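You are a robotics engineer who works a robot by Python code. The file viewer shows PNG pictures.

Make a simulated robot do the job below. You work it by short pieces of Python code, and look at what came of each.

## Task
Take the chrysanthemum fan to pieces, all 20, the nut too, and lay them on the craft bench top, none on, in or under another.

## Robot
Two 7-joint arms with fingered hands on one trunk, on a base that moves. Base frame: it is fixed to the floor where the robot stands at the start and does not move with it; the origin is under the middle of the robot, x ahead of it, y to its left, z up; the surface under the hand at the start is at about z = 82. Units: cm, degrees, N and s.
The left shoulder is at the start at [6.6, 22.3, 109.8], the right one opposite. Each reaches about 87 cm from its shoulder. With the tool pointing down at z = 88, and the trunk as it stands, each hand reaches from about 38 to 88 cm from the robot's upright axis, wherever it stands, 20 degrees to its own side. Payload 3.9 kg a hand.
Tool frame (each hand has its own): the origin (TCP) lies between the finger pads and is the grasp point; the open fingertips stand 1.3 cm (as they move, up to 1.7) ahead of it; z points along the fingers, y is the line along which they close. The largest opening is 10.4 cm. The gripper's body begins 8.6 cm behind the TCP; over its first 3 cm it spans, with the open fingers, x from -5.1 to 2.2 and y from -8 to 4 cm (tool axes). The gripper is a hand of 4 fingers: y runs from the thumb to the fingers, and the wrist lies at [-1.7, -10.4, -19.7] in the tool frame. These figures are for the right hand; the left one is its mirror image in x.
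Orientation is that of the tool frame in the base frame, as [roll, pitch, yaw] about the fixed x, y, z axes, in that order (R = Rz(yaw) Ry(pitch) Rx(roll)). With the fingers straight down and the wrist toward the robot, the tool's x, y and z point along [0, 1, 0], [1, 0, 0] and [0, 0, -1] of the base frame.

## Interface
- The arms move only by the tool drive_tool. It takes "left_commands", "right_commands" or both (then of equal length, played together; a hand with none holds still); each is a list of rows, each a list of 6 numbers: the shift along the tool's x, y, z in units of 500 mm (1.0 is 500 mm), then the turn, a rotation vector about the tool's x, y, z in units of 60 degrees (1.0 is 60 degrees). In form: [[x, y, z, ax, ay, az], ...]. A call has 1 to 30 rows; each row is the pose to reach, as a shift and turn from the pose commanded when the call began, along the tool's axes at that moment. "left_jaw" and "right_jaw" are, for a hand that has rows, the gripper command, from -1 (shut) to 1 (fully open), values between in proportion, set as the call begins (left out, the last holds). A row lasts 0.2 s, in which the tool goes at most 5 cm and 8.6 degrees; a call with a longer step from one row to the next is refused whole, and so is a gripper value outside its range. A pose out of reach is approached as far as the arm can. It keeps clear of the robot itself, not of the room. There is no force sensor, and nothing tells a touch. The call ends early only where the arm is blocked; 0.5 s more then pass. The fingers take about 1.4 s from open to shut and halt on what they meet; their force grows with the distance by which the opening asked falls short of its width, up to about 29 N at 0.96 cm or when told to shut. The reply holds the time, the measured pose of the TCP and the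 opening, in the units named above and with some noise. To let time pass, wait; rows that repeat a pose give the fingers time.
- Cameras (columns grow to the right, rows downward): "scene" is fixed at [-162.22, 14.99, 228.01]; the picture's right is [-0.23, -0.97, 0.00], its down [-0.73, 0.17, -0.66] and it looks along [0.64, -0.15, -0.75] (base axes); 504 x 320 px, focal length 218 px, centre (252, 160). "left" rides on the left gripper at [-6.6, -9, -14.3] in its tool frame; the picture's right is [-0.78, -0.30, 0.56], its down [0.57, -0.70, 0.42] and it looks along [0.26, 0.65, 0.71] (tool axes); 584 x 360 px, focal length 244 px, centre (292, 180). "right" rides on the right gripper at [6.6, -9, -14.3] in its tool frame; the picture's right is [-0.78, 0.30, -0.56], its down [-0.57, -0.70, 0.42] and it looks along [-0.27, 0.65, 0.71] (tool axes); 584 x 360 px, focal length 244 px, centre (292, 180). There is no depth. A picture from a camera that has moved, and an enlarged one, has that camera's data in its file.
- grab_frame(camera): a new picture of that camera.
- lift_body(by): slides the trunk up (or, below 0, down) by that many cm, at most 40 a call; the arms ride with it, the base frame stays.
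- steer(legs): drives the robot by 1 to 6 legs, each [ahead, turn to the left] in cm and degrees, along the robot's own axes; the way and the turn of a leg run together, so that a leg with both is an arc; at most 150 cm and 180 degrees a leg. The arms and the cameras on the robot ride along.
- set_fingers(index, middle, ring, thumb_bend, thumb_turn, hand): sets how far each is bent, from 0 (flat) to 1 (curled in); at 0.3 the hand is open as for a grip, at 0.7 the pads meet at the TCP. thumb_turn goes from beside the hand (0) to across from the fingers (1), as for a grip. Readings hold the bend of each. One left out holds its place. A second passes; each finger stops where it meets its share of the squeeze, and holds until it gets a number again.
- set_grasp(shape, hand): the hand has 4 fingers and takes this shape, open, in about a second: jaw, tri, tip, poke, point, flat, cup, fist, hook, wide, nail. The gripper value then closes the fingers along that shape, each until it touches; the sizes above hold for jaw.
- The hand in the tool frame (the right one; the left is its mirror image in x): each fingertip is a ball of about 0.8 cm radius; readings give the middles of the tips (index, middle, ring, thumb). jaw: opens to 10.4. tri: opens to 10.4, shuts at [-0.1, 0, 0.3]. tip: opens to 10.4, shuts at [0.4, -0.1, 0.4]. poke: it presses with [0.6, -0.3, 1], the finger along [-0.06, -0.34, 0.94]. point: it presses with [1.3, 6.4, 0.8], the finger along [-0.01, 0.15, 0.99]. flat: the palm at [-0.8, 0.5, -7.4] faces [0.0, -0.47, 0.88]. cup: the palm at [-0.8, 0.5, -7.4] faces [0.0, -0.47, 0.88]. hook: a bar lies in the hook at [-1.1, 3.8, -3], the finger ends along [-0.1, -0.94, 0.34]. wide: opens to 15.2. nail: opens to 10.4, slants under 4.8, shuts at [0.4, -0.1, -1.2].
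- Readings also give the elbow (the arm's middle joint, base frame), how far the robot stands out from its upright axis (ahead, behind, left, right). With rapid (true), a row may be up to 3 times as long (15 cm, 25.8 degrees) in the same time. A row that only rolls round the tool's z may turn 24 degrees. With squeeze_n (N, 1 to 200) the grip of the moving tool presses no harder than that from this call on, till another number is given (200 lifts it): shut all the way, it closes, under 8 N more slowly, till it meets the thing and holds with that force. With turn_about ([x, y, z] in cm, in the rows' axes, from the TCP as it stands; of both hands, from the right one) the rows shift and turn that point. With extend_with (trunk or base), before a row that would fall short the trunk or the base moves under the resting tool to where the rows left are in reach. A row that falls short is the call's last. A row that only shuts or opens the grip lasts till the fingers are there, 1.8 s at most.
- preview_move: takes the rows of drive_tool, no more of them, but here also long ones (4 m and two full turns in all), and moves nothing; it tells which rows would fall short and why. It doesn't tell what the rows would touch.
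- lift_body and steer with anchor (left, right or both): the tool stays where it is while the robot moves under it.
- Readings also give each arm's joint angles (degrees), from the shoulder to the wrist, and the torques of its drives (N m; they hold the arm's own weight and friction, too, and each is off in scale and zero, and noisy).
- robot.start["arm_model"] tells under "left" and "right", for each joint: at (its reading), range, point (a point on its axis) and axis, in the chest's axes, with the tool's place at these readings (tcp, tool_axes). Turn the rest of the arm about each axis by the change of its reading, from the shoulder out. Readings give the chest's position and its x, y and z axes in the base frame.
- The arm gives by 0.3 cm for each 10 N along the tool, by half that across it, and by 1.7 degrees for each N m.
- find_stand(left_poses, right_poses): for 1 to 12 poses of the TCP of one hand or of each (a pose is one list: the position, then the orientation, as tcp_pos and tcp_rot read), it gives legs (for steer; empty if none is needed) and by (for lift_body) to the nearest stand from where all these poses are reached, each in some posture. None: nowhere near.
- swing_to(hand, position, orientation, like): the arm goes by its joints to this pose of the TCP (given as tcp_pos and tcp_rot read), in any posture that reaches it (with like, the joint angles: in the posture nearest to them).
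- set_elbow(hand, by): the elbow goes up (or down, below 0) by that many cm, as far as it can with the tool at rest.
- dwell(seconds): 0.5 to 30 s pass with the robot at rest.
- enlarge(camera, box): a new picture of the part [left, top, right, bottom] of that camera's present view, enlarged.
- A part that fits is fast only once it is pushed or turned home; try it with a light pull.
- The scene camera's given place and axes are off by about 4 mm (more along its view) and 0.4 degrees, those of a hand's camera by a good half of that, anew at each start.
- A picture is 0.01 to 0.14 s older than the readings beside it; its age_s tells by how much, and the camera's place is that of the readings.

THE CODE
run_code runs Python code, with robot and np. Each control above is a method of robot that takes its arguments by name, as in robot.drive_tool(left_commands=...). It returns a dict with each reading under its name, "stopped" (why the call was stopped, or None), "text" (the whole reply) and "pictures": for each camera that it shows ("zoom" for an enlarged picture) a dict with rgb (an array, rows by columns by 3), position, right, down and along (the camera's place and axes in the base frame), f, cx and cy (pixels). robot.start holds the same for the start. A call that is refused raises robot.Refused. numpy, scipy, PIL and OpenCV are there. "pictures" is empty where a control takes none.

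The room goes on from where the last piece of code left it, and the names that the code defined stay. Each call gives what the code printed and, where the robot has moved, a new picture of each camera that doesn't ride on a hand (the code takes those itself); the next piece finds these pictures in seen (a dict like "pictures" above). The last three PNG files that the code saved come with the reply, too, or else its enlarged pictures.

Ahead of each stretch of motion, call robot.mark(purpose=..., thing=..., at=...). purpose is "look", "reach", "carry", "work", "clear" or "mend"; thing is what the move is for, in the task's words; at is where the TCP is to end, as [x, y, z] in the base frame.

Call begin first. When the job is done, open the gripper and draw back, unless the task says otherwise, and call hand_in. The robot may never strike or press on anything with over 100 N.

Request:
begin()

```text
The code runs in /workdir/runs/start0.
clock: 0.0
left_tcp_pos: [34.13, 50.22, 104.18]
left_tcp_rot: [-180.0, 0.0, 90.0]
left_gripper_width: 10.37
left_shape: jaw
left_bend: [0.3, 0.3, 0.3, 0.3, 0.98]
left_fingertips: [[-1.26, 5.93, 0.37], [1.11, 5.97, 0.4], [3.47, 6.03, 0.01], [0.03, -5.98, 0.12]]
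left_joint angles: [-10.8, 53.8, 60.7, 131.6, 78.6, -110.3, 7.7]
left_joint torques: [2.79, 6.4, 6.12, 1.42, -0.99, 0.83, 0.05]
left_elbow: [3.81, 47.25, 94.82]
right_tcp_pos: [55.57, 11.24, 114.13]
right_tcp_rot: [-179.9, -0.1, 90.0]
right_gripper_width: 10.36
right_shape: jaw
right_bend: [0.3, 0.3, 0.3, 0.3, 0.98]
right_fingertips: [[1.22, 5.93, 0.19], [-1.13, 6.0, 0.37], [-3.45, 5.93, 0.03], [0.05, -6.0, 0.09]]
right_joint angles: [112.2, 31.1, -65.2, 69.9, -103.6, 92.7, -118.2]
right_joint torques: [17.81, 6.42, 8.61, -3.0, 0.35, -0.18, -0.07]
right_elbow: [34.92, -22.07, 125.24]
trunk travel left (down, up): [-55.0, 39.0]
robot x, y, heading: [-0.22, -0.1, 0.2]
stands out: [63.3, 23.5, 55.7, 29.6]
chest position: [-0.01, -0.06, 109.66]
chest axes: [[1.0, 0.0, -0.0001], [0.0, 1.0, -0.0002], [0.0001, 0.0002, 1.0]]
at 0 s; pictures: scene
```

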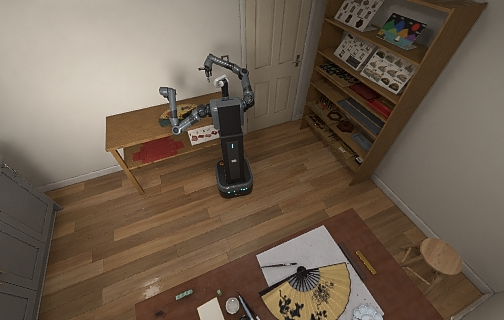

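```python
from PIL import Image
import json
def save(p,name,scale=1):
    im=Image.fromarray(np.asarray(p['rgb']).astype(np.uint8))
    if scale!=1: im=im.resize((int(im.width*scale),int(im.height*scale)),Image.LANCZOS)
    im.save(name)
r=robot.enlarge(camera='scene',box=[100,50,268,157]); save(r['pictures']['zoom'],'z.png')
L=robot.grab_frame(camera='left');R=robot.grab_frame(camera='right')
print(L['pictures'].keys())
save(L['pictures']['left'],'l.png',2);save(R['pictures']['right'],'r.png',2)
print({k:v for k,v in R['pictures']['right'].items() if k!='rgb'})
print(R['text'])
print(robot.start.keys()); print(robot.start['arm_model'])
```

```text
dict_keys(['left'])
{'position': array([ 46.56,  17.84, 128.46]), 'right': array([ 0.2972, -0.7754,  0.5571]), 'down': array([-0.7009, -0.5735, -0.4242]), 'along': array([ 0.6484, -0.2644, -0.7139]), 'f': 244.2, 'cx': 292.0, 'cy': 180.0, 'age_s': 0.029}
taken
dict_keys(['stopped', 'text', 'clock', 'left_tcp_pos', 'left_tcp_rot', 'left_gripper_width', 'left_shape', 'left_bend', 'left_fingertips', 'left_joint angles', 'left_joint torques', 'left_elbow', 'right_tcp_pos', 'right_tcp_rot', 'right_gripper_width', 'right_shape', 'right_bend', 'right_fingertips', 'right_joint angles', 'right_joint torques', 'right_elbow', 'trunk travel left (down, up)', 'robot x, y, heading', 'stands out', 'chest position', 'chest axes', 'pictures', 'arm_model'])
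{'left': {'at': [-10.83, 53.83, 60.7, 131.56, 78.6, -110.35, 7.69], 'range': [[-66.0, 170.0], [-23.0, 147.0], [-147.0, 147.0], [2.0, 144.0], [-164.0, 164.0], [-115.0, 115.0], [-172.0, 172.0]], 'point': [[6.98, 15.33, 0.01], [6.6, 22.27, 0.05], [5.29, 29.24, -4.95], [3.96, 47.12, -14.81], [10.58, 48.62, -5.77], [23.59, 51.81, 14.12], [26.9, 51.81, 9.73]], 'axis': [[0.0, -0.9553, -0.2957], [0.9822, 0.0556, -0.1794], [0.1507, -0.8031, 0.5764], [0.8017, -0.2418, -0.5466], [-0.5328, 0.1254, -0.8369], [-0.107, -0.991, -0.0803], [-0.6018, 0.0003, 0.7987]], 'slides': [False, False, False, False, False, False, False], 'tcp': [34.03, 50.13, -5.53], 'tool_axes': [[0.0002, 1.0, -0.0002], [1.0, -0.0002, 0.0], [0.0, -0.0002, -1.0]]}, 'right': {'at': [112.16, 31.06, -65.24, 69.94, -103.62, 92.66, -118.21], 'range': [[-66.0, 170.0], [-23.0, 147.0], [-147.0, 147.0], [2.0, 144.0], [-164.0, 164.0], [-115.0, 115.0], [-172.0, 172.0]], 'point': [[6.98, -15.37, 0.01], [8.89, -21.49, 2.71], [16.69, -22.54, 6.36], [35.01, -22.06, 15.44], [41.29, -13.8, 19.93], [45.06, 9.51, 24.12], [48.37, 9.51, 19.73]], 'axis': [[0.0, -0.9554, 0.2953], [0.3774, -0.2735, -0.8847], [0.899, -0.1209, 0.4209], [-0.4357, -0.1513, 0.8873], [0.3492, 0.8801, 0.3215], [-0.7037, 0.4729, -0.5302], [0.6019, 0.0003, -0.7986]], 'slides': [False, False, False, False, False, False, False], 'tcp': [55.5, 11.19, 4.47], 'tool_axes': [[0.0, 1.0, 0.0003], [1.0, 0.0, 0.0001], [0.0001, 0.0003, -1.0]]}}
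at 0 s; pictures: z.png, l.png, r.png
```

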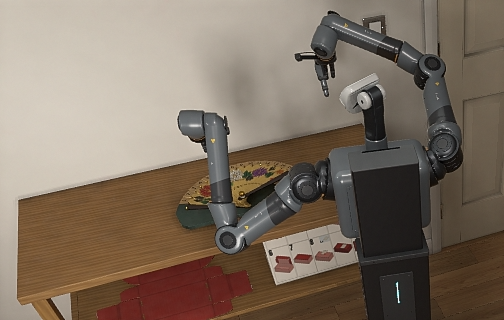

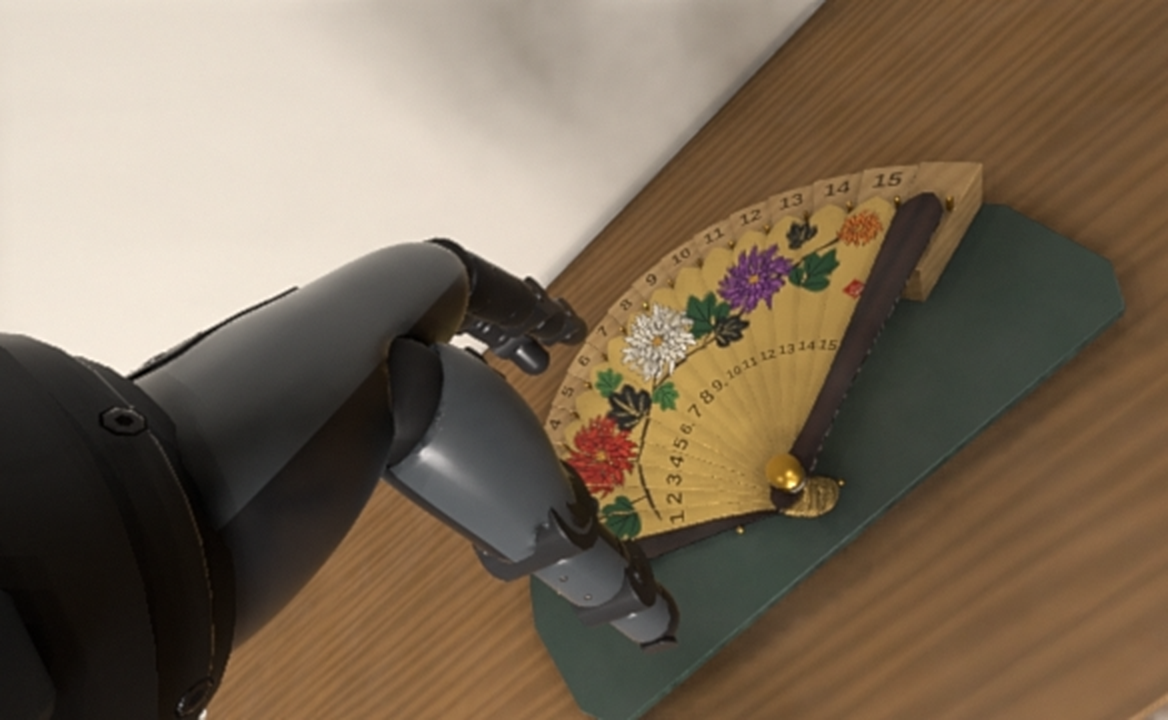

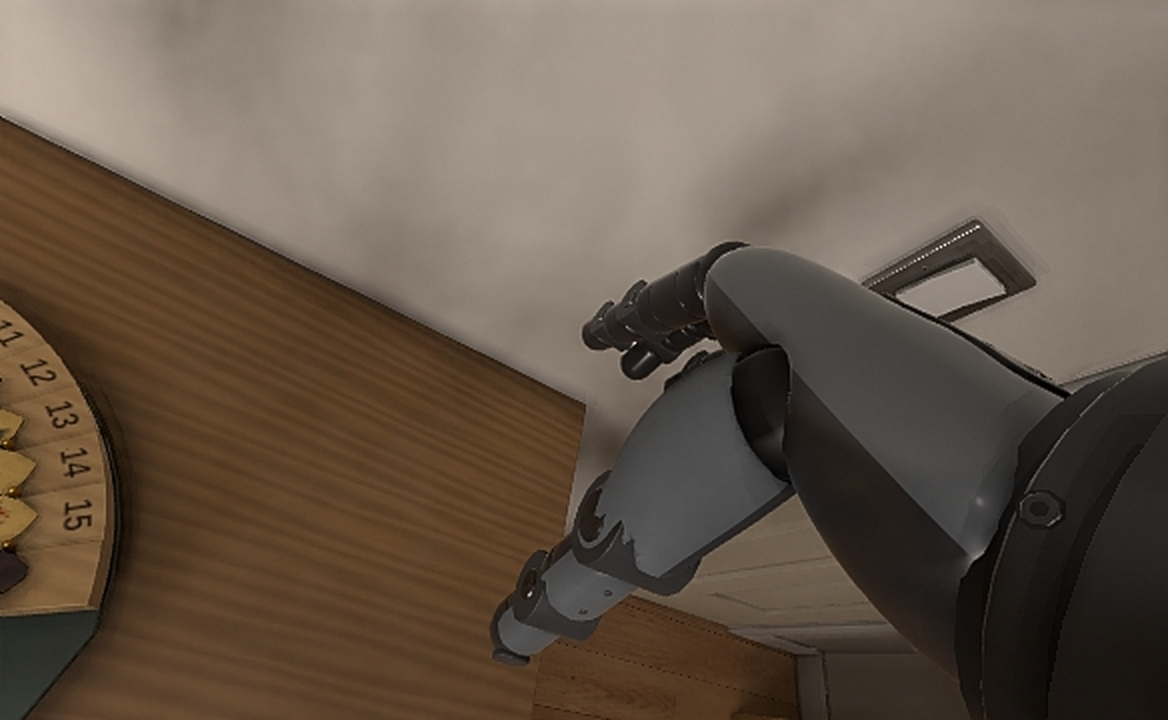

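```python
def zoom(cam,box,name):
    p=robot.enlarge(camera=cam,box=box)['pictures']['zoom']; save(p,name,2); return p
PL0=L['pictures']['left'];PR0=R['pictures']['right']
print({k:v for k,v in PL0.items() if k!='rgb'})
z1=zoom('left',[345,210,445,272],'a.png')
z2=zoom('left',[400,70,520,160],'b.png')
z3=zoom('scene',[140,95,224,150],'c.png')
print({k:v for k,v in z1.items() if k!='rgb'},z1['rgb'].shape)
```

```text
{'position': array([ 25.21,  43.6 , 118.55]), 'right': array([-0.2966, -0.7747, -0.5584]), 'down': array([-0.7017,  0.5735, -0.4228]), 'along': array([ 0.6477,  0.2665, -0.7138]), 'f': 244.2, 'cx': 292.0, 'cy': 180.0, 'age_s': 0.025}
{'position': array([ 25.21,  43.6 , 118.55]), 'right': array([-0.2966, -0.7747, -0.5584]), 'down': array([-0.7017,  0.5735, -0.4228]), 'along': array([ 0.6477,  0.2665, -0.7138]), 'f': 1418.0, 'cx': -306.1, 'cy': -174.2, 'age_s': 0.025} (360, 584, 3)
at 0 s; pictures: a.png, b.png, c.png
```

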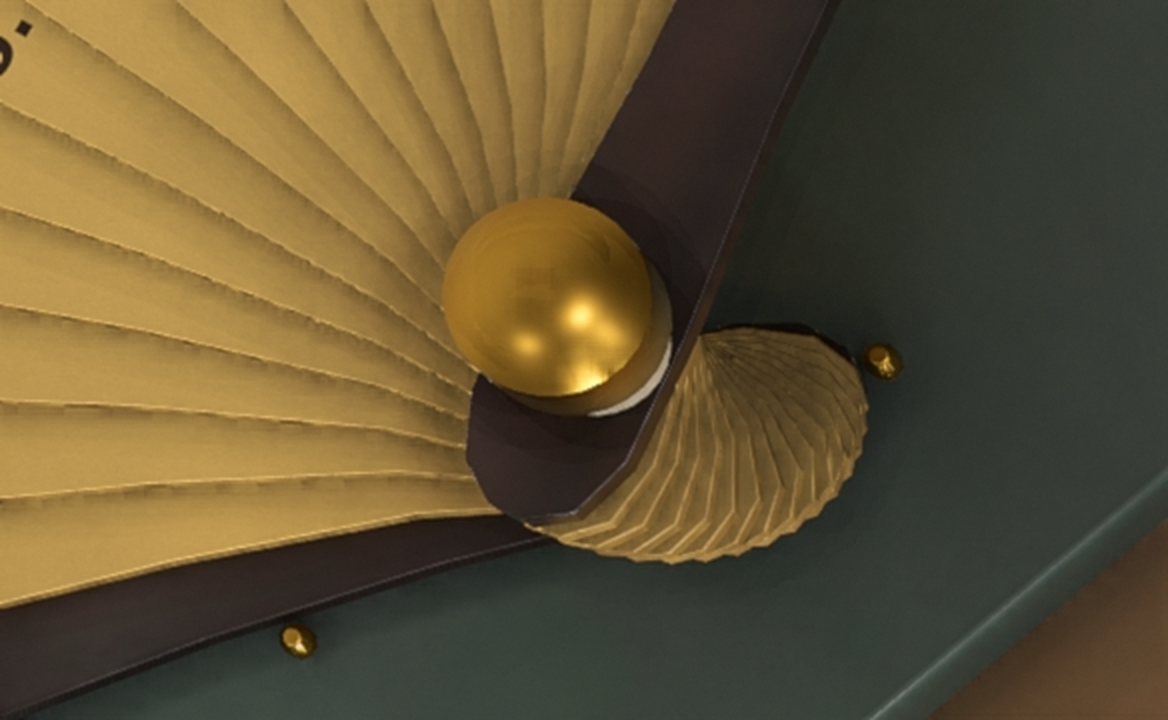

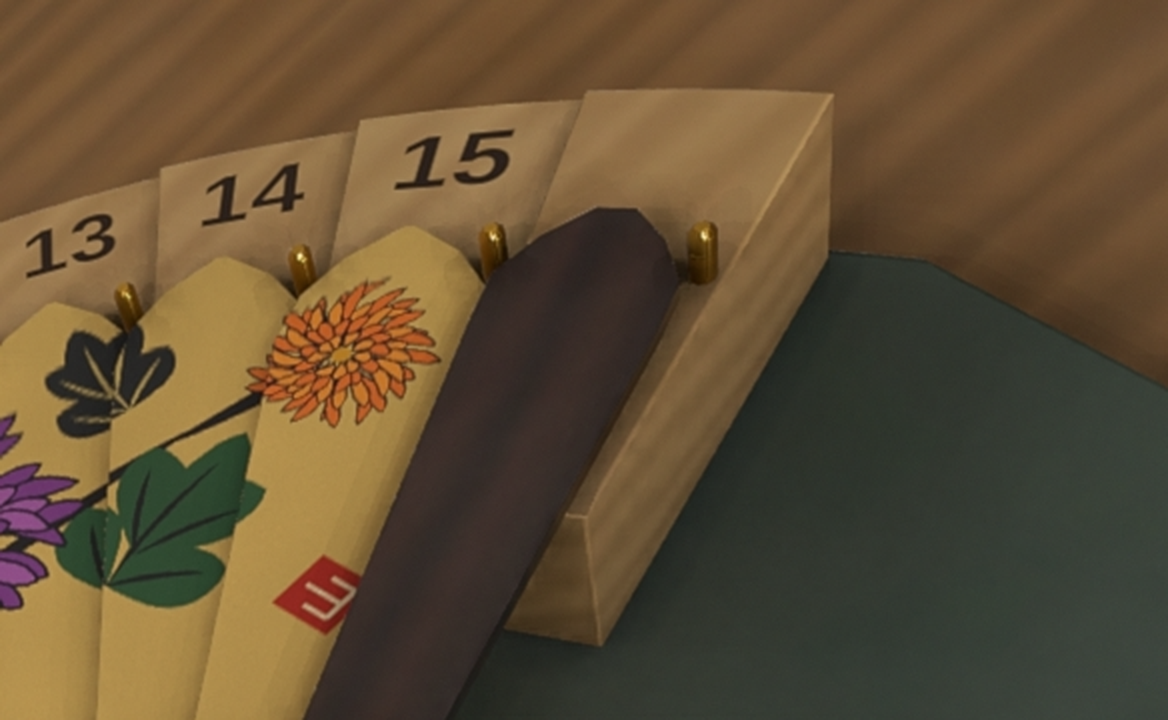

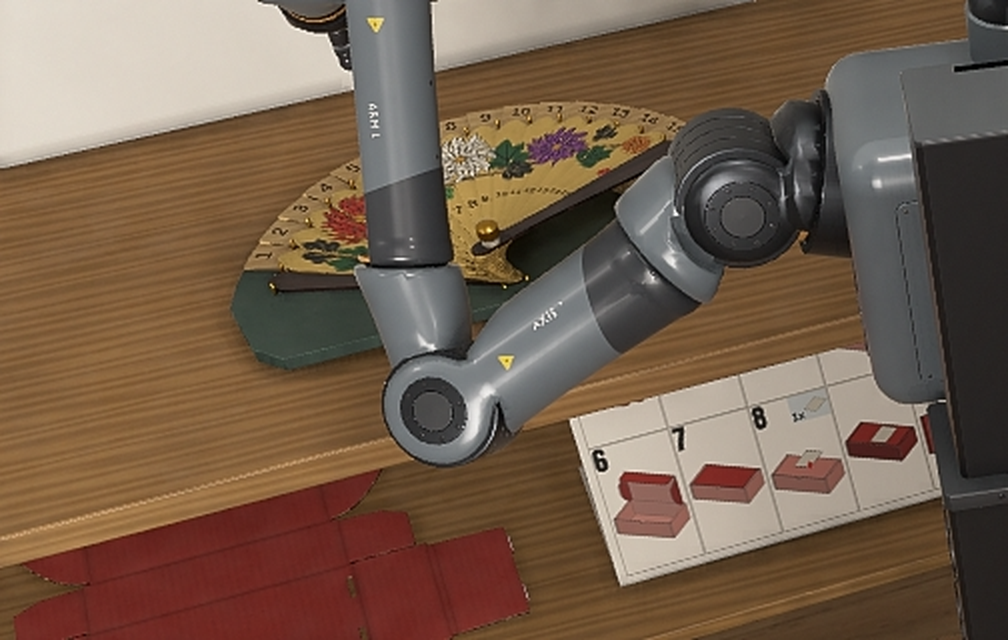

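```python
def ray(p,u,v):
    d=np.array(p['along'])+np.array(p['right'])*(u-p['cx'])/p['f']+np.array(p['down'])*(v-p['cy'])/p['f']
    return np.array(p['position'],float),d/np.linalg.norm(d)
def onz(p,u,v,z):
    o,d=ray(p,u,v); return o+d*(z-o[2])/d[2]
def proj(p,X):
    X=np.asarray(X,float)-p['position']; a=X@p['along']
    return np.stack([p['cx']+p['f']*(X@p['right'])/a,p['cy']+p['f']*(X@p['down'])/a],-1)
def tri(rs):
    A=np.zeros((3,3));b=np.zeros(3)
    for o,d in rs:
        M=np.eye(3)-np.outer(d,d);A+=M;b+=M@o
    X=np.linalg.solve(A,b)
    return X,[np.linalg.norm(np.cross(X-o,d)) for o,d in rs]
np.set_printoptions(precision=2,suppress=True,linewidth=150)
print('nut',tri([ray(z1,548/2,297/2),ray(z3,487/2,231/2)]))
z4=zoom('scene',[166,108,194,126],'a.png')
z5=zoom('right',[0,230,130,330],'b.png')
z6=zoom('left',[260,210,400,360],'c.png')
```

```text
nut (array([35.8 , 45.19, 88.8 ]), [np.float64(0.7134281101471093), np.float64(0.7134281101471049)])
at 0 s; pictures: a.png, b.png, c.png
```

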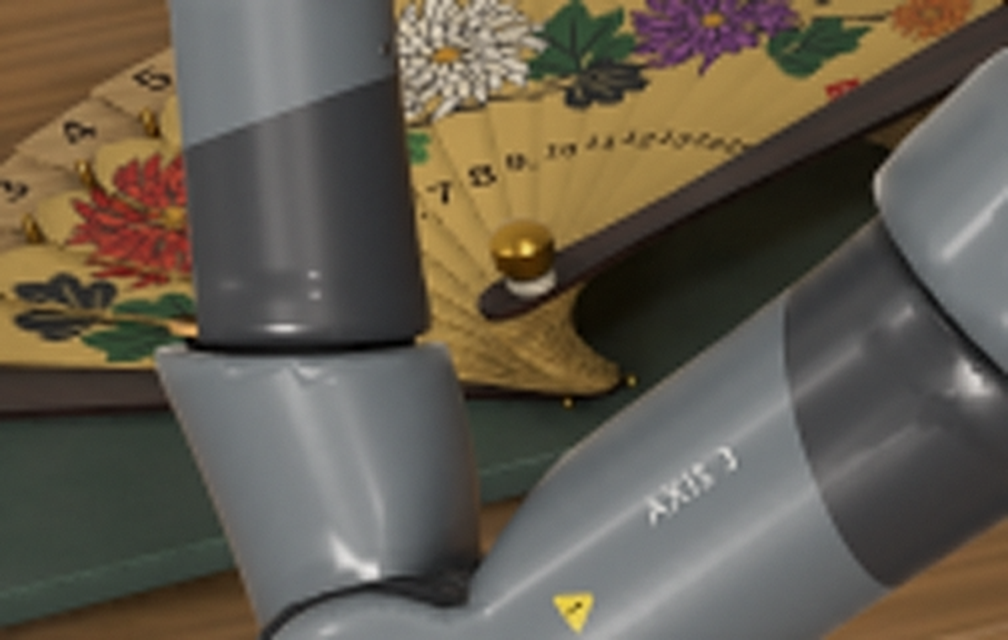

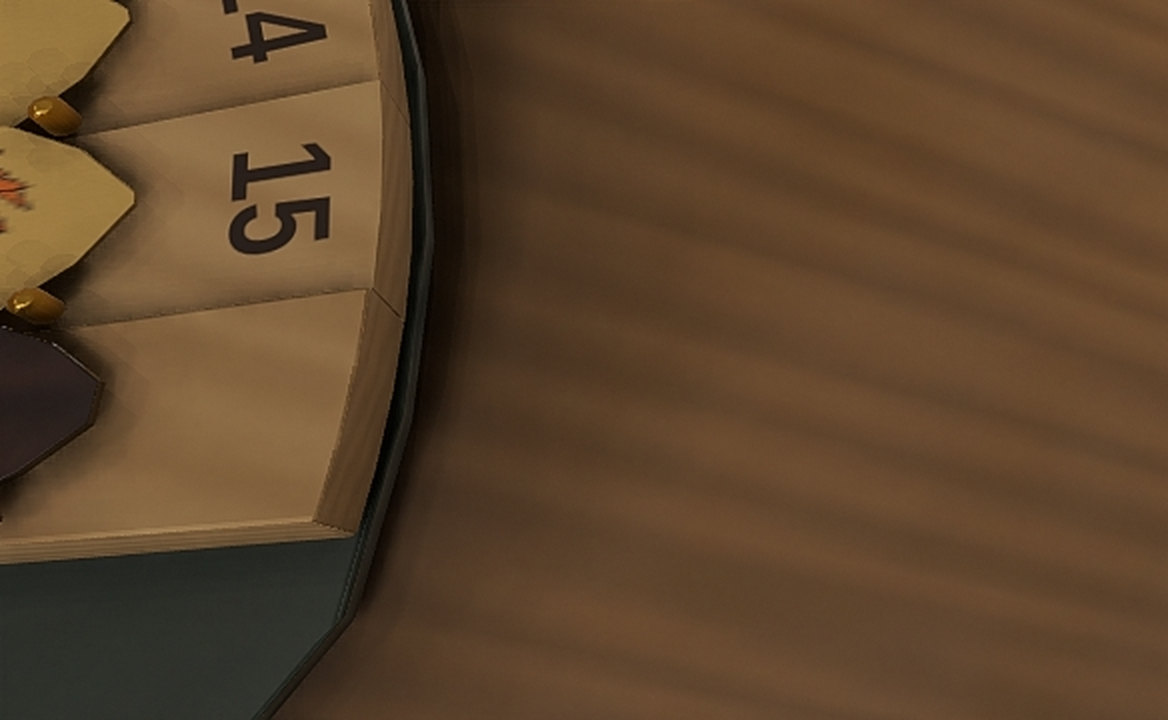

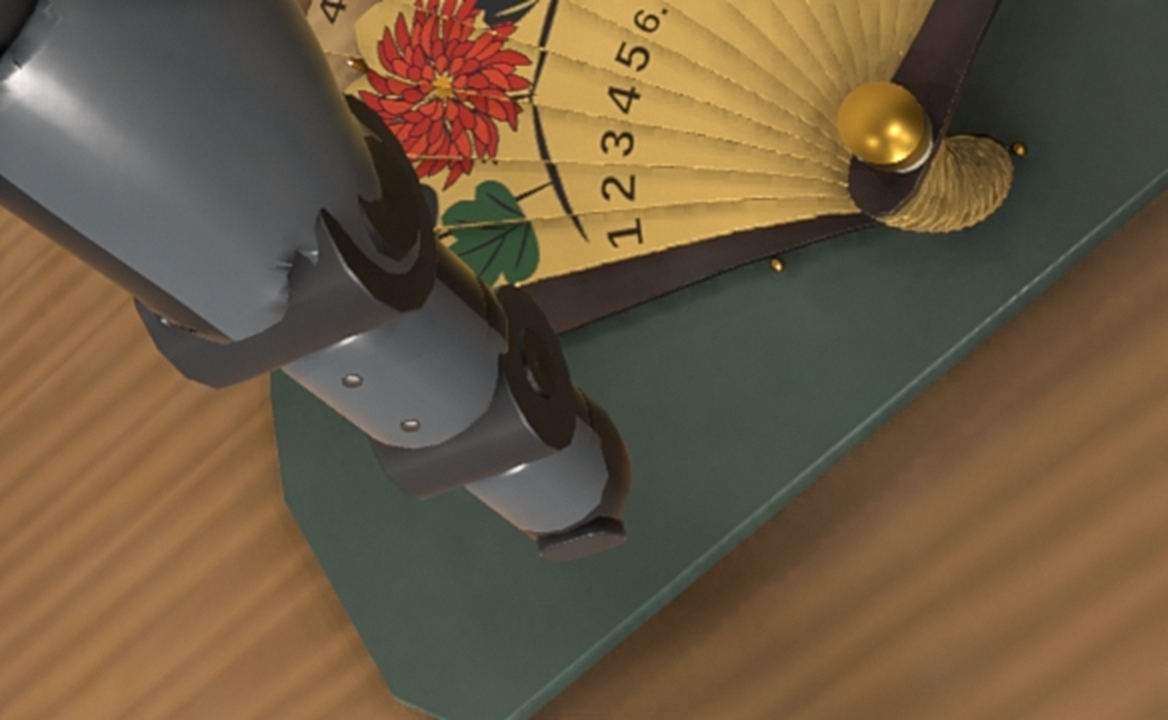

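```python
def T2(p,a,q,b): 
    X,e=tri([ray(p,a[0]/2,a[1]/2),ray(q,b[0]/2,b[1]/2)]); return X,np.round(e,2)
print('corner top',T2(z2,(833,94),z5,(315,520)))
print('corner bot',T2(z2,(829,252),z5,(355,537)))
print('bound',T2(z2,(586,90),z5,(366,289)))
print('guard tip',T2(z2,(620,208),z5,(100,403)))
print('15 tip',T2(z2,(412,226),z5,(135,197)))
print('14 tip',T2(z2,(222,257),z5,(131,18)))
print('pin',T2(z2,(492,228),z5,(20,302)))
S0=robot.grab_frame(camera='scene')['pictures']['scene']
import cv2
def ortho(p,z,x0,x1,y0,y1,s):
    xs=np.arange(x1,x0,-1/s);ys=np.arange(y1,y0,-1/s)
    X,Y=np.meshgrid(xs,ys,indexing='ij')
    P=np.stack([X,Y,np.full_like(X,z)],-1)
    uv=proj(p,P).astype(np.float32)-0.5
    behind=((P-p['position'])@p['along'])<=0
    uv[behind]=-10
    im=cv2.remap(np.asarray(p['rgb']).astype(np.uint8),uv[...,0],uv[...,1],cv2.INTER_CUBIC)
    return im
def grid(im,x0,x1,y0,y1,s,step=10):
    im=im.copy()
    for x in np.arange(np.ceil(x0/step)*step,x1,step):
        r=int((x1-x)*s); cv2.line(im,(0,r),(im.shape[1],r),(0,255,255),1) if False else None
        cv2.putText(im,'%g'%x,(2,r),0,0.4,(0,255,255),1)
        for y in np.arange(np.ceil(y0/step)*step,y1,step):
            c=int((y1-y)*s); cv2.drawMarker(im,(c,r),(0,255,255),cv2.MARKER_CROSS,6,1)
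    for y in np.arange(np.ceil(y0/step)*step,y1,step):
        cv2.putText(im,'%g'%y,(int((y1-y)*s),12),0,0.4,(0,255,255),1)
    return im
zs=robot.enlarge(camera='scene',box=[100,70,268,177])['pictures']['zoom']
a=(10,90,-40,130,7)
Image.fromarray(grid(ortho(zs,82,*a),*a)).save('a.png')
Image.fromarray(grid(ortho(PL0,82,*a),*a)).save('b.png')
Image.fromarray(grid(ortho(PR0,82,*a),*a)).save('c.png')
```

```text
corner top (array([46.66, 24.62, 87.05]), array([0.31, 0.31]))
corner bot (array([46.66, 24.59, 83.11]), array([0.32, 0.32]))
bound (array([49.59, 26.5 , 87.11]), array([0.31, 0.31]))
guard tip (array([46.93, 27.96, 87.42]), array([0.3, 0.3]))
15 tip (array([49.4 , 29.9 , 87.09]), array([0.28, 0.28]))
14 tip (array([51.57, 32.13, 86.82]), array([0.32, 0.32]))
pin (array([47.63, 29.61, 88.05]), array([0.3, 0.3]))
at 0 s; pictures: a.png, b.png, c.png
```

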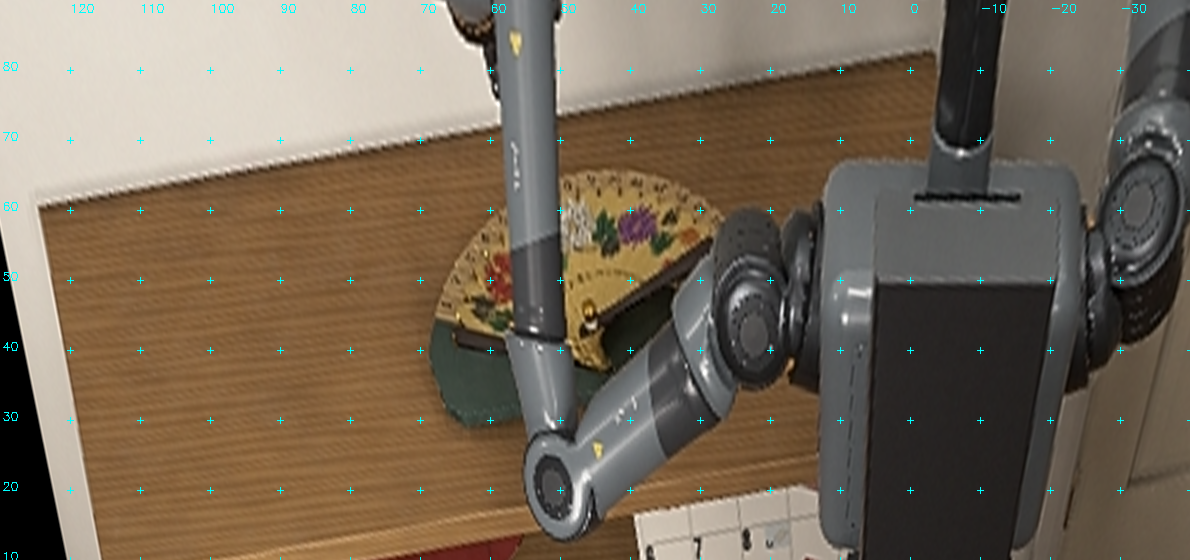

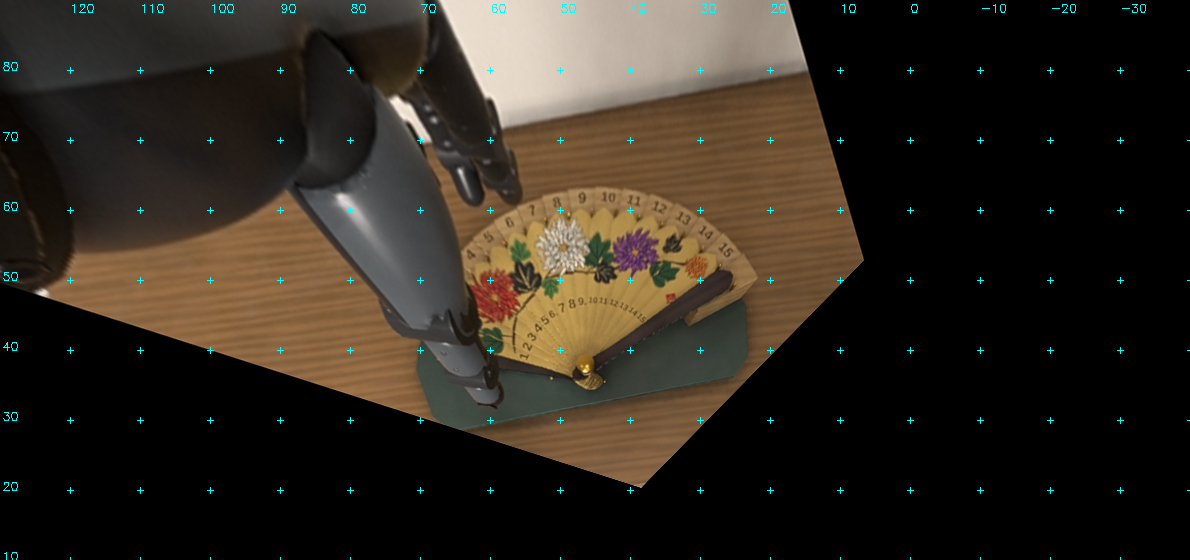

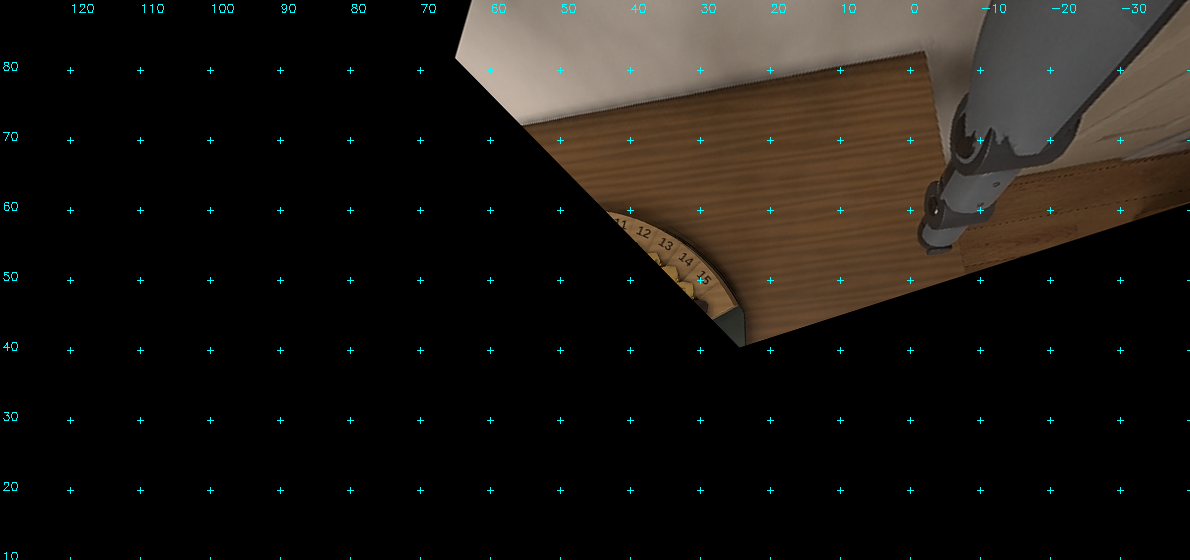

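```python
from scipy.spatial.transform import Rotation as Ro, Slerp
from scipy.optimize import least_squares
g=robot.grab_frame(camera='left'); print([k for k in g.keys()])
for i in range(3):
    p=robot.grab_frame(camera='left')['pictures']['left']; print(p['position'],p['along'],np.array(p['along']).tolist())
AM=robot.start['arm_model']
def fk(hand,q,chest=np.array([0,-0.0,109.66]),full=False):
    m=AM[hand];R=np.eye(3);t=np.zeros(3);pts=[]
    for i in range(7):
        a=np.array(m['axis'][i]);a/=np.linalg.norm(a);p=np.array(m['point'][i])
        pts.append(R@p+t+chest)
        Ri=Ro.from_rotvec(a*np.radians(q[i]-m['at'][i])).as_matrix()
        t=R@(p-Ri@p)+t;R=R@Ri
    P=R@np.array(m['tcp'])+t+chest; Rt=R@np.array(m['tool_axes']).T
    return (P,Rt,np.array(pts)) if full else (P,Rt)
def Rdown(ydeg):
    a=np.radians(ydeg);y=np.array([np.cos(a),np.sin(a),0]);z=np.array([0,0,-1.]);return np.stack([np.cross(y,z),y,z],1)
def ik(hand,P,R,q0,lift=0,w=0.002):
    rg=np.array(AM[hand]['range']);ch=np.array([0,0,109.66+lift]);mid=rg.mean(1);half=(rg[:,1]-rg[:,0])/2
    def f(q):
        p,r=fk(hand,q,ch)
        return np.r_[p-P,Ro.from_matrix(r@R.T).as_rotvec()*30,w*(q-q0),0.1*((q-mid)/half)**3]
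    s=least_squares(f,np.clip(q0,rg[:,0]+1,rg[:,1]-1),bounds=(rg[:,0]+.5,rg[:,1]-.5))
    return s.x,np.linalg.norm(s.fun[:6]),fk(hand,s.x,ch,True)[2][3]
q0=np.array(AM['left']['at'])
for lift in (0,12,24):
    print('lift',lift)
    for sgn in (1,-1):
        q=q0.copy()
        for a in range(0,211,30):
            q,e,el=ik('left',np.array([35.8,45.5,89.]),Rdown(sgn*a),q,lift)
            print(sgn*a,q.round(0),round(e,2),el.round(0))
```

```text
['stopped', 'text', 'taken', 'pictures']
[ 25.21  43.6  118.55] [ 0.65  0.27 -0.71] [0.6477, 0.2665, -0.7138]
[ 25.21  43.6  118.55] [ 0.65  0.27 -0.71] [0.6477, 0.2665, -0.7138]
[ 25.21  43.6  118.55] [ 0.65  0.27 -0.71] [0.6477, 0.2665, -0.7138]
lift 0
0 [-27.  38.  41. 142.  59. -88.   4.] 0.0 [-4. 41. 90.]
30 [   1.    7.   32.  143.    6. -111.    4.] 0.01 [10. 27. 81.]
60 [   6.    2.   24.  139.  -24. -112.   22.] 0.0 [13. 24. 81.]
90 [  15.   -5.   25.  128.  -50. -114.   38.] 0.0 [17. 20. 82.]
120 [  30.  -12.   37.  116.  -72. -114.   56.] 0.0 [23. 16. 86.]
150 [  49.  -16.   58.  104.  -89. -114.   77.] 0.0 [29. 13. 91.]
180 [  71.  -12.   86.   95. -102. -114.  104.] 0.0 [34. 13. 99.]
210 [  88.   -1.  108.   88. -109. -114.  133.] 0.0 [ 37.  16. 108.]
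0 [-27.  38.  41. 142.  59. -88.   4.] 0.0 [-4. 41. 90.]
-30 [-25.  45.  45. 132.  83. -91. -24.] 0.0 [-2. 44. 92.]
-60 [-22.  56.  43. 120. 102. -97. -50.] 0.0 [ 0. 47. 96.]
-90 [ -19.   70.   34.  109.  115. -104.  -76.] 0.0 [  3.  50. 101.]
-120 [ -11.   84.   18.  104.  123. -109. -102.] 0.0 [  7.  51. 107.]
-150 [   4.   93.   -3.  106.  122. -114. -127.] 0.0 [ 11.  51. 111.]
-180 [  25.  100.  -29.  114.  115. -114. -152.] 0.0 [ 12.  50. 115.]
-210 [  25.  102.  -31.  126.  101. -114. -171.] 1.12 [ 12.  50. 116.]
lift 12
0 [-31.  26.  27. 134.  44. -74.  -6.] 0.0 [-6. 35. 99.]
30 [-27.  16.  18. 137.  12. -79.  21.] 0.0 [-5. 30. 96.]
60 [-19.   9.  12. 133. -14. -91.  45.] 0.0 [-0. 27. 94.]
90 [  -8.    2.   12.  124.  -34. -104.   64.] 0.0 [ 6. 24. 93.]
120 [   6.   -6.   21.  112.  -49. -114.   80.] 0.0 [13. 20. 93.]
150 [  29.  -16.   47.   99.  -69. -114.   94.] 0.0 [22. 15. 98.]
180 [  52.  -15.   77.   89.  -82. -114.  115.] 0.0 [ 30.  14. 104.]
210 [  69.   -5.  101.   82.  -88. -114.  140.] 0.0 [ 35.  17. 110.]
0 [-31.  26.  27. 134.  44. -74.  -6.] 0.0 [-6. 35. 99.]
-30 [-28.  35.  32. 126.  70. -81. -36.] 0.0 [ -4.  39. 101.]
-60 [-23.  46.  30. 115.  88. -90. -62.] 0.0 [ -1.  44. 104.]
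-90 [-17.  60.  20. 106. 100. -98. -85.] 0.0 [  3.  48. 108.]
-120 [  -7.   72.    4.  101.  107. -104. -108.] 0.0 [  8.  50. 113.]
-150 [   5.   80.  -14.  102.  105. -109. -131.] 0.0 [ 11.  51. 116.]
-180 [  15.   85.  -30.  110.   97. -110. -152.] 0.0 [ 13.  51. 119.]
-210 [  52.   96.  -79.  121.   89.  -97. -171.] 0.29 [ 16.  50. 126.]
lift 24
0 [-30.  19.  18. 119.  37. -59. -16.] 0.0 [ -6.  32. 109.]
30 [-27.   4.  16. 120.   4. -60.  13.] 0.0 [ -4.  24. 107.]
60 [-22.  -2.  12. 116. -22. -68.  46.] 0.0 [ -1.  21. 106.]
90 [-14.  -4.  11. 109. -36. -85.  74.] 0.0 [  3.  21. 105.]
120 [  -2.   -6.   18.   99.  -42. -101.   96.] 0.0 [  9.  20. 105.]
150 [  13.   -8.   32.   87.  -46. -112.  115.] 0.0 [ 16.  19. 106.]
180 [  32.  -10.   59.   76.  -56. -114.  132.] 0.0 [ 24.  18. 110.]
210 [  48.   -5.   84.   69.  -62. -114.  153.] 0.0 [ 29.  20. 114.]
0 [-30.  19.  18. 119.  37. -59. -16.] 0.0 [ -6.  32. 109.]
-30 [-27.  29.  22. 112.  63. -69. -48.] 0.0 [ -4.  37. 111.]
-60 [-20.  40.  19. 102.  79. -81. -74.] 0.0 [ -0.  41. 113.]
-90 [-12.  51.   9.  93.  88. -92. -97.] 0.0 [  5.  45. 116.]
-120 [  -2.   59.   -7.   88.   92.  -99. -118.] 0.0 [  9.  47. 119.]
-150 [   8.   66.  -25.   90.   90. -103. -138.] 0.0 [ 13.  48. 121.]
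-180 [  16.   72.  -42.   97.   83. -102. -157.] 0.0 [ 15.  49. 124.]
-210 [  38.   81.  -76.  107.   78.  -90. -171.] 0.01 [ 18.  49. 130.]
at 0 s; pictures: none, as the robot has not moved
```

```python
for uv,z in [((352,208),75),((135,305),75),((218,194),5),((252,190),5),((253,165),5),((143,194),0),((350,186),0)]:
    print(uv,onz(S0,*uv,z))
BA=np.radians(10.4); Nn=np.array([np.cos(BA),np.sin(BA),0]); Ll=np.array([-np.sin(BA),np.cos(BA),0])
def B(n,l,z): return n*Nn+l*Ll+np.array([0,0,z])
def toB(X): X=np.asarray(X); return np.stack([X@Nn,X@Ll,X[...,2]],-1)
# robot at bench (-3,39), heading aligned: robot-frame coords = (n+3,l-39)
for lift in (0,10):
    print('lift',lift)
    for sgn in (1,-1):
        q=q0.copy()
        for a in range(0,211,30):
            q,e,el=ik('left',np.array([46.4,-0.7,89.]),Rdown(sgn*a-30),q,lift)
            print(sgn*a-30,q.round(0),round(e,2),el.round(0))
    for nm,P,a in [('near',(35,38,83.2),0),('far',(73,38,83.2),0),('s1',(51,9.5,84.5),-22),('s8',(57.4,0,86),-90)]:
        q,e,el=ik('left',np.array(P),Rdown(a),q0,lift);print(nm,q.round(0),round(e,2),el.round(0))
zz=zoom('scene',[190,130,290,205],'a.png')
```

```text
(352, 208) [-97.46 -80.85  75.  ]
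(135, 305) [-125.61   77.16   75.  ]
(218, 194) [-13.82  21.64   5.  ]
(252, 190) [-17.68 -19.31   5.  ]
(253, 165) [ 20.69 -29.8    5.  ]
(143, 194) [ 10.73 111.17   0.  ]
(350, 186) [ -37.14 -141.69    0.  ]
lift 0
-30 [  29.   21.  -41.  131.   21. -100.   34.] 0.0 [24. 29. 87.]
0 [  32.   14.  -48.  126.    3. -114.   59.] 0.0 [25. 26. 87.]
30 [  16.  -22.  -40.  107.  -47. -114.   51.] 0.0 [16.  9. 85.]
60 [  13.  -22.  -39.  101.  -56. -114.   76.] 5.6 [14.  9. 85.]
90 [   9.  -22.  -36.   98.  -58. -114.  100.] 12.59 [13.  9. 84.]
120 [   5.  -22.  -33.   97.  -51. -114.  129.] 19.44 [12. 10. 84.]
150 [ 108.  -22.  146.   26. -121. -114.  171.] 10.19 [ 32.   4. 112.]
180 [ 118.  -22.  146.   53. -108. -114.  171.] 10.72 [ 31.   2. 116.]
-30 [  29.   21.  -41.  131.   21. -100.   34.] 0.0 [24. 29. 87.]
-60 [ 32.  28. -34. 129.  48. -91.   8.] 0.0 [25. 33. 89.]
-90 [ 39.  31. -31. 120.  73. -90. -20.] 0.0 [28. 34. 92.]
-120 [ 49.  32. -35. 108.  93. -95. -47.] 0.0 [32. 33. 96.]
-150 [  62.   31.  -44.   96.  107. -104.  -74.] 0.0 [ 35.  30. 101.]
-180 [  75.   29.  -58.   87.  115. -112. -100.] 0.0 [ 37.  27. 106.]
-210 [  88.   26.  -73.   85.  119. -114. -128.] 0.0 [ 38.  24. 112.]
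-240 [  97.   25.  -84.   91.  115. -113. -154.] 0.0 [ 38.  22. 116.]
near [  18.  -22.   46.  143.   -2. -113.  -46.] 0.95 [17. 13. 84.]
far [ 41.  32.  -5.  68.  30. -72.   5.] 0.0 [29. 35. 94.]
s1 [ 18.  27. -29. 128.  21. -91.  26.] 0.0 [19. 34. 86.]
s8 [ 44.  16. -22.  92.  64. -95. -39.] 0.0 [31. 26. 92.]
lift 10
-30 [ 14.  17. -44. 124.   8. -86.  25.] 0.0 [17. 28. 93.]
0 [ 14.   8. -49. 118. -14. -97.  50.] 0.0 [16. 24. 92.]
30 [  14.   -4.  -49.  106.  -30. -110.   71.] 0.0 [16. 18. 92.]
60 [  11.  -22.  -39.   90.  -51. -114.   86.] 0.33 [14.  9. 95.]
90 [  10.  -22.  -35.   86.  -50. -114.  111.] 7.47 [13.  9. 94.]
120 [  14.  -22.  -28.   80.  -38. -114.  141.] 13.83 [15. 10. 95.]
150 [  94.  -22.  146.   17. -126. -114.  171.] 8.21 [ 32.   5. 116.]
180 [ 106.  -22.  146.   47. -107. -109.  171.] 10.82 [ 32.   4. 121.]
-30 [ 14.  17. -44. 124.   8. -86.  25.] 0.0 [17. 28. 93.]
-60 [ 20.  25. -38. 123.  37. -81.  -1.] 0.0 [20. 32. 95.]
-90 [ 29.  28. -36. 115.  63. -83. -30.] 0.0 [24. 33. 98.]
-120 [ 40.  29. -40. 104.  83. -91. -56.] 0.0 [ 29.  32. 102.]
-150 [  53.   27.  -49.   91.   97. -100.  -82.] 0.0 [ 33.  29. 106.]
-180 [  66.   24.  -62.   83.  104. -107. -107.] 0.0 [ 36.  26. 111.]
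-210 [  78.   21.  -77.   81.  107. -110. -132.] 0.0 [ 38.  23. 116.]
-240 [  87.   20.  -89.   87.  104. -108. -156.] 0.0 [ 38.  21. 120.]
near [-37.  22.  11. 139.  28. -67.   0.] 0.0 [-9. 32. 97.]
far [ 38.  26.  -4.  58.  27. -59.   1.] 0.0 [ 28.  32. 102.]
s1 [  7.  21. -31. 119.  11. -77.  19.] 0.0 [13. 31. 93.]
s8 [ 37.  13. -25.  85.  58. -87. -49.] 0.0 [28. 25. 99.]
at 0 s; pictures: a.png
```

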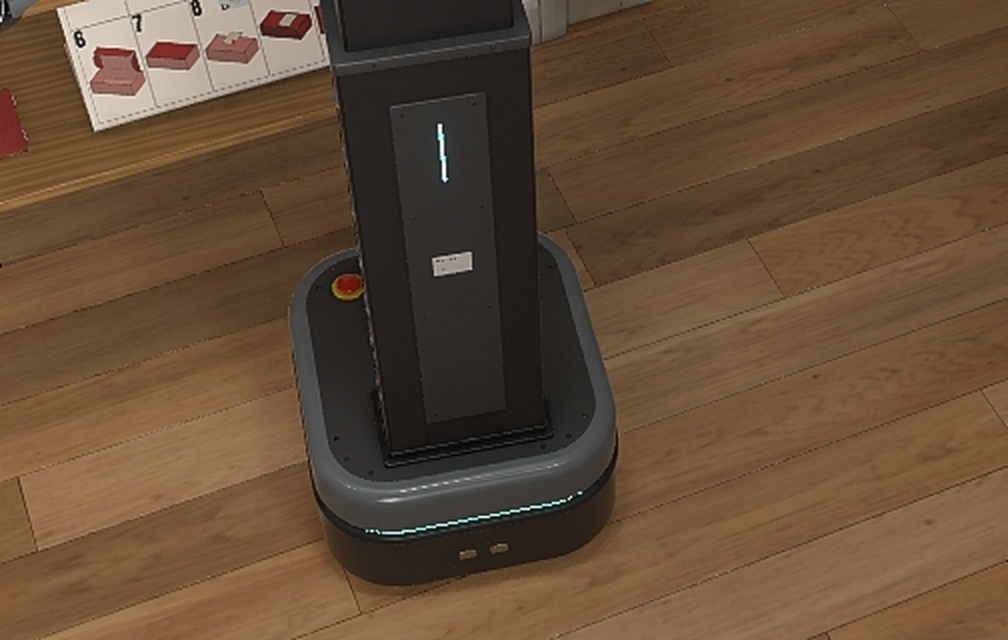

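```python
def runlegs(legs,s=(0,0,0)):
    x,y,h=s
    for d,t in legs:
        a=np.radians(h+t/2);c=d*(np.sinc(np.radians(t)/2/np.pi))
        x+=c*np.cos(a);y+=c*np.sin(a);h+=t
    return np.array([x,y,h])
tg=B(-3,39,0)
s=least_squares(lambda v:runlegs([[-42,-40],[0,v[0]],[v[1],50.4-v[0]]])[:2]-tg[:2],[90,38])
legs=[[-42,-40],[0,float(s.x[0])],[float(s.x[1]),float(50.4-s.x[0])]];print(legs,runlegs(legs),tg)
robot.mark(purpose='reach',thing='the chrysanthemum fan (stand in front of it)',at=[float(v) for v in B(31,89,104)])
r=robot.steer(legs=legs);print(r['text'])
PL1=robot.grab_frame(camera='left')['pictures']['left'];PR1=robot.grab_frame(camera='right')['pictures']['right']
save(PL1,'l.png',2);save(PR1,'r.png',2)
```

```text
[[-42, -40], [0, 108.84050226083382], [38.89649478878658, -58.44050226083382]] [-9.99 37.82 10.4 ] [-9.99 37.82  0.  ]
clock: 10.4
left_tcp_pos: [6.82, 96.71, 104.16]
left_tcp_rot: [179.9, 0.1, 105.3]
left_gripper_width: 10.37
left_shape: jaw
left_bend: [0.3, 0.3, 0.3, 0.3, 0.98]
left_fingertips: [[-1.26, 5.93, 0.37], [1.11, 5.97, 0.4], [3.47, 6.03, 0.01], [0.03, -5.98, 0.12]]
left_joint angles: [-10.9, 53.8, 60.7, 131.6, 78.6, -110.4, 7.7]
left_joint torques: [3.26, 6.34, 6.43, 1.48, -0.95, 0.84, 0.09]
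left_elbow: [-21.3, 86.16, 95.17]
right_tcp_pos: [37.79, 65.01, 114.19]
right_tcp_rot: [179.9, 0.0, 105.3]
right_gripper_width: 10.36
right_shape: jaw
right_bend: [0.3, 0.3, 0.3, 0.3, 0.98]
right_fingertips: [[1.22, 5.93, 0.19], [-1.13, 6.0, 0.37], [-3.43, 6.01, -0.04], [0.05, -6.0, 0.09]]
right_joint angles: [112.2, 31.1, -65.3, 70.0, -103.5, 92.7, -118.2]
right_joint torques: [17.53, 6.89, 8.39, -3.07, 0.32, -0.2, -0.11]
right_elbow: [26.93, 27.47, 125.11]
trunk travel left (down, up): [-55.0, 39.0]
robot x, y, heading: [-12.95, 39.48, 15.3]
stands out: [63.2, 23.6, 55.7, 29.6]
chest position: [-12.64, 39.39, 109.72]
chest axes: [[0.9639, 0.2662, 0.0004], [-0.2662, 0.9639, -0.0004], [-0.0005, 0.0003, 1.0]]
at 10 s; pictures: scene, l.png, r.png
```

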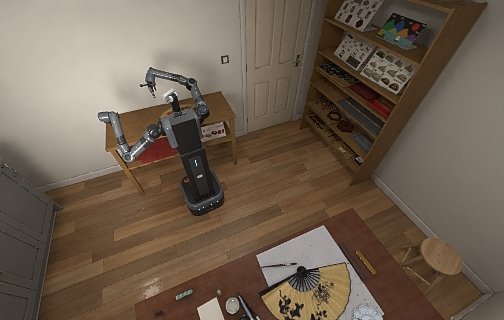

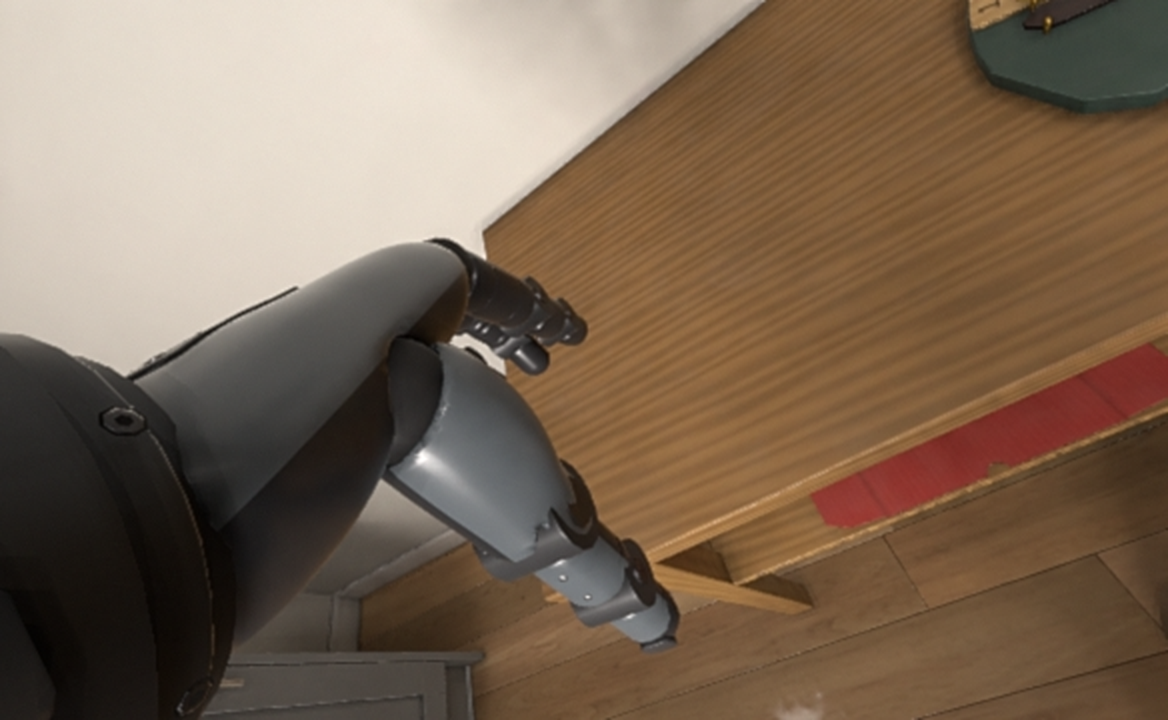

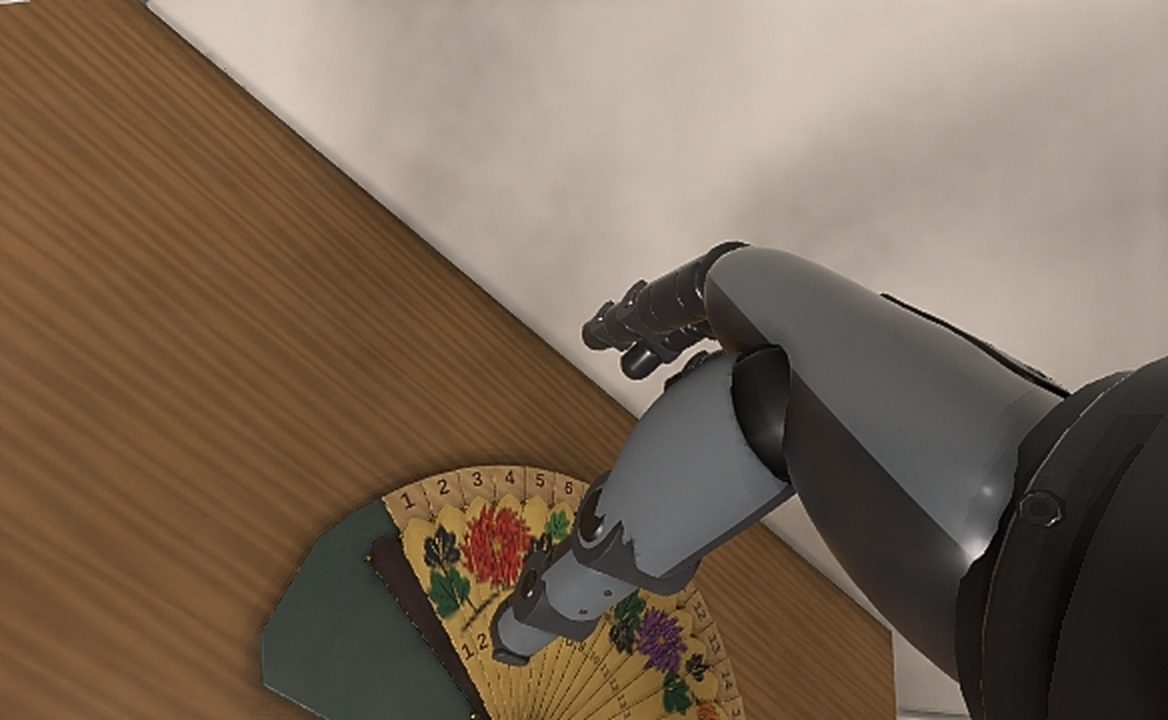

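```python
def orthoB(p,z,n0,n1,l0,l1,s):
    ns=n1-(np.arange(int((n1-n0)*s))+.5)/s;ls=l1-(np.arange(int((l1-l0)*s))+.5)/s
    N_,L_=np.meshgrid(ns,ls,indexing='ij')
    P=N_[...,None]*Nn+L_[...,None]*Ll+np.array([0,0,z])
    uv=proj(p,P).astype(np.float32)-0.5
    uv[((P-p['position'])@p['along'])<=0]=-10
    return cv2.remap(np.asarray(p['rgb']).astype(np.uint8),uv[...,0],uv[...,1],cv2.INTER_CUBIC)
def oB(p,z,a,name=None,step=10):
    im=grid(orthoB(p,z,*a),*a,step=step)
    if name: Image.fromarray(im).save(name)
    return im
a=(15,90,-25,125,8)
oB(PL1,82,a,'a.png');oB(PR1,82,a,'b.png')
zs=robot.enlarge(camera='scene',box=[90,70,258,177])['pictures']['zoom'];oB(zs,82,a,'c.png')
zR1=robot.enlarge(camera='right',box=[160,225,330,330])['pictures']['zoom']
zR1b=robot.enlarge(camera='right',box=[230,270,376,360])['pictures']['zoom']
zL1=robot.enlarge(camera='left',box=[480,0,584,64])['pictures']['zoom']
last=r
```

```text
at 10 s; pictures: a.png, b.png, c.png
```

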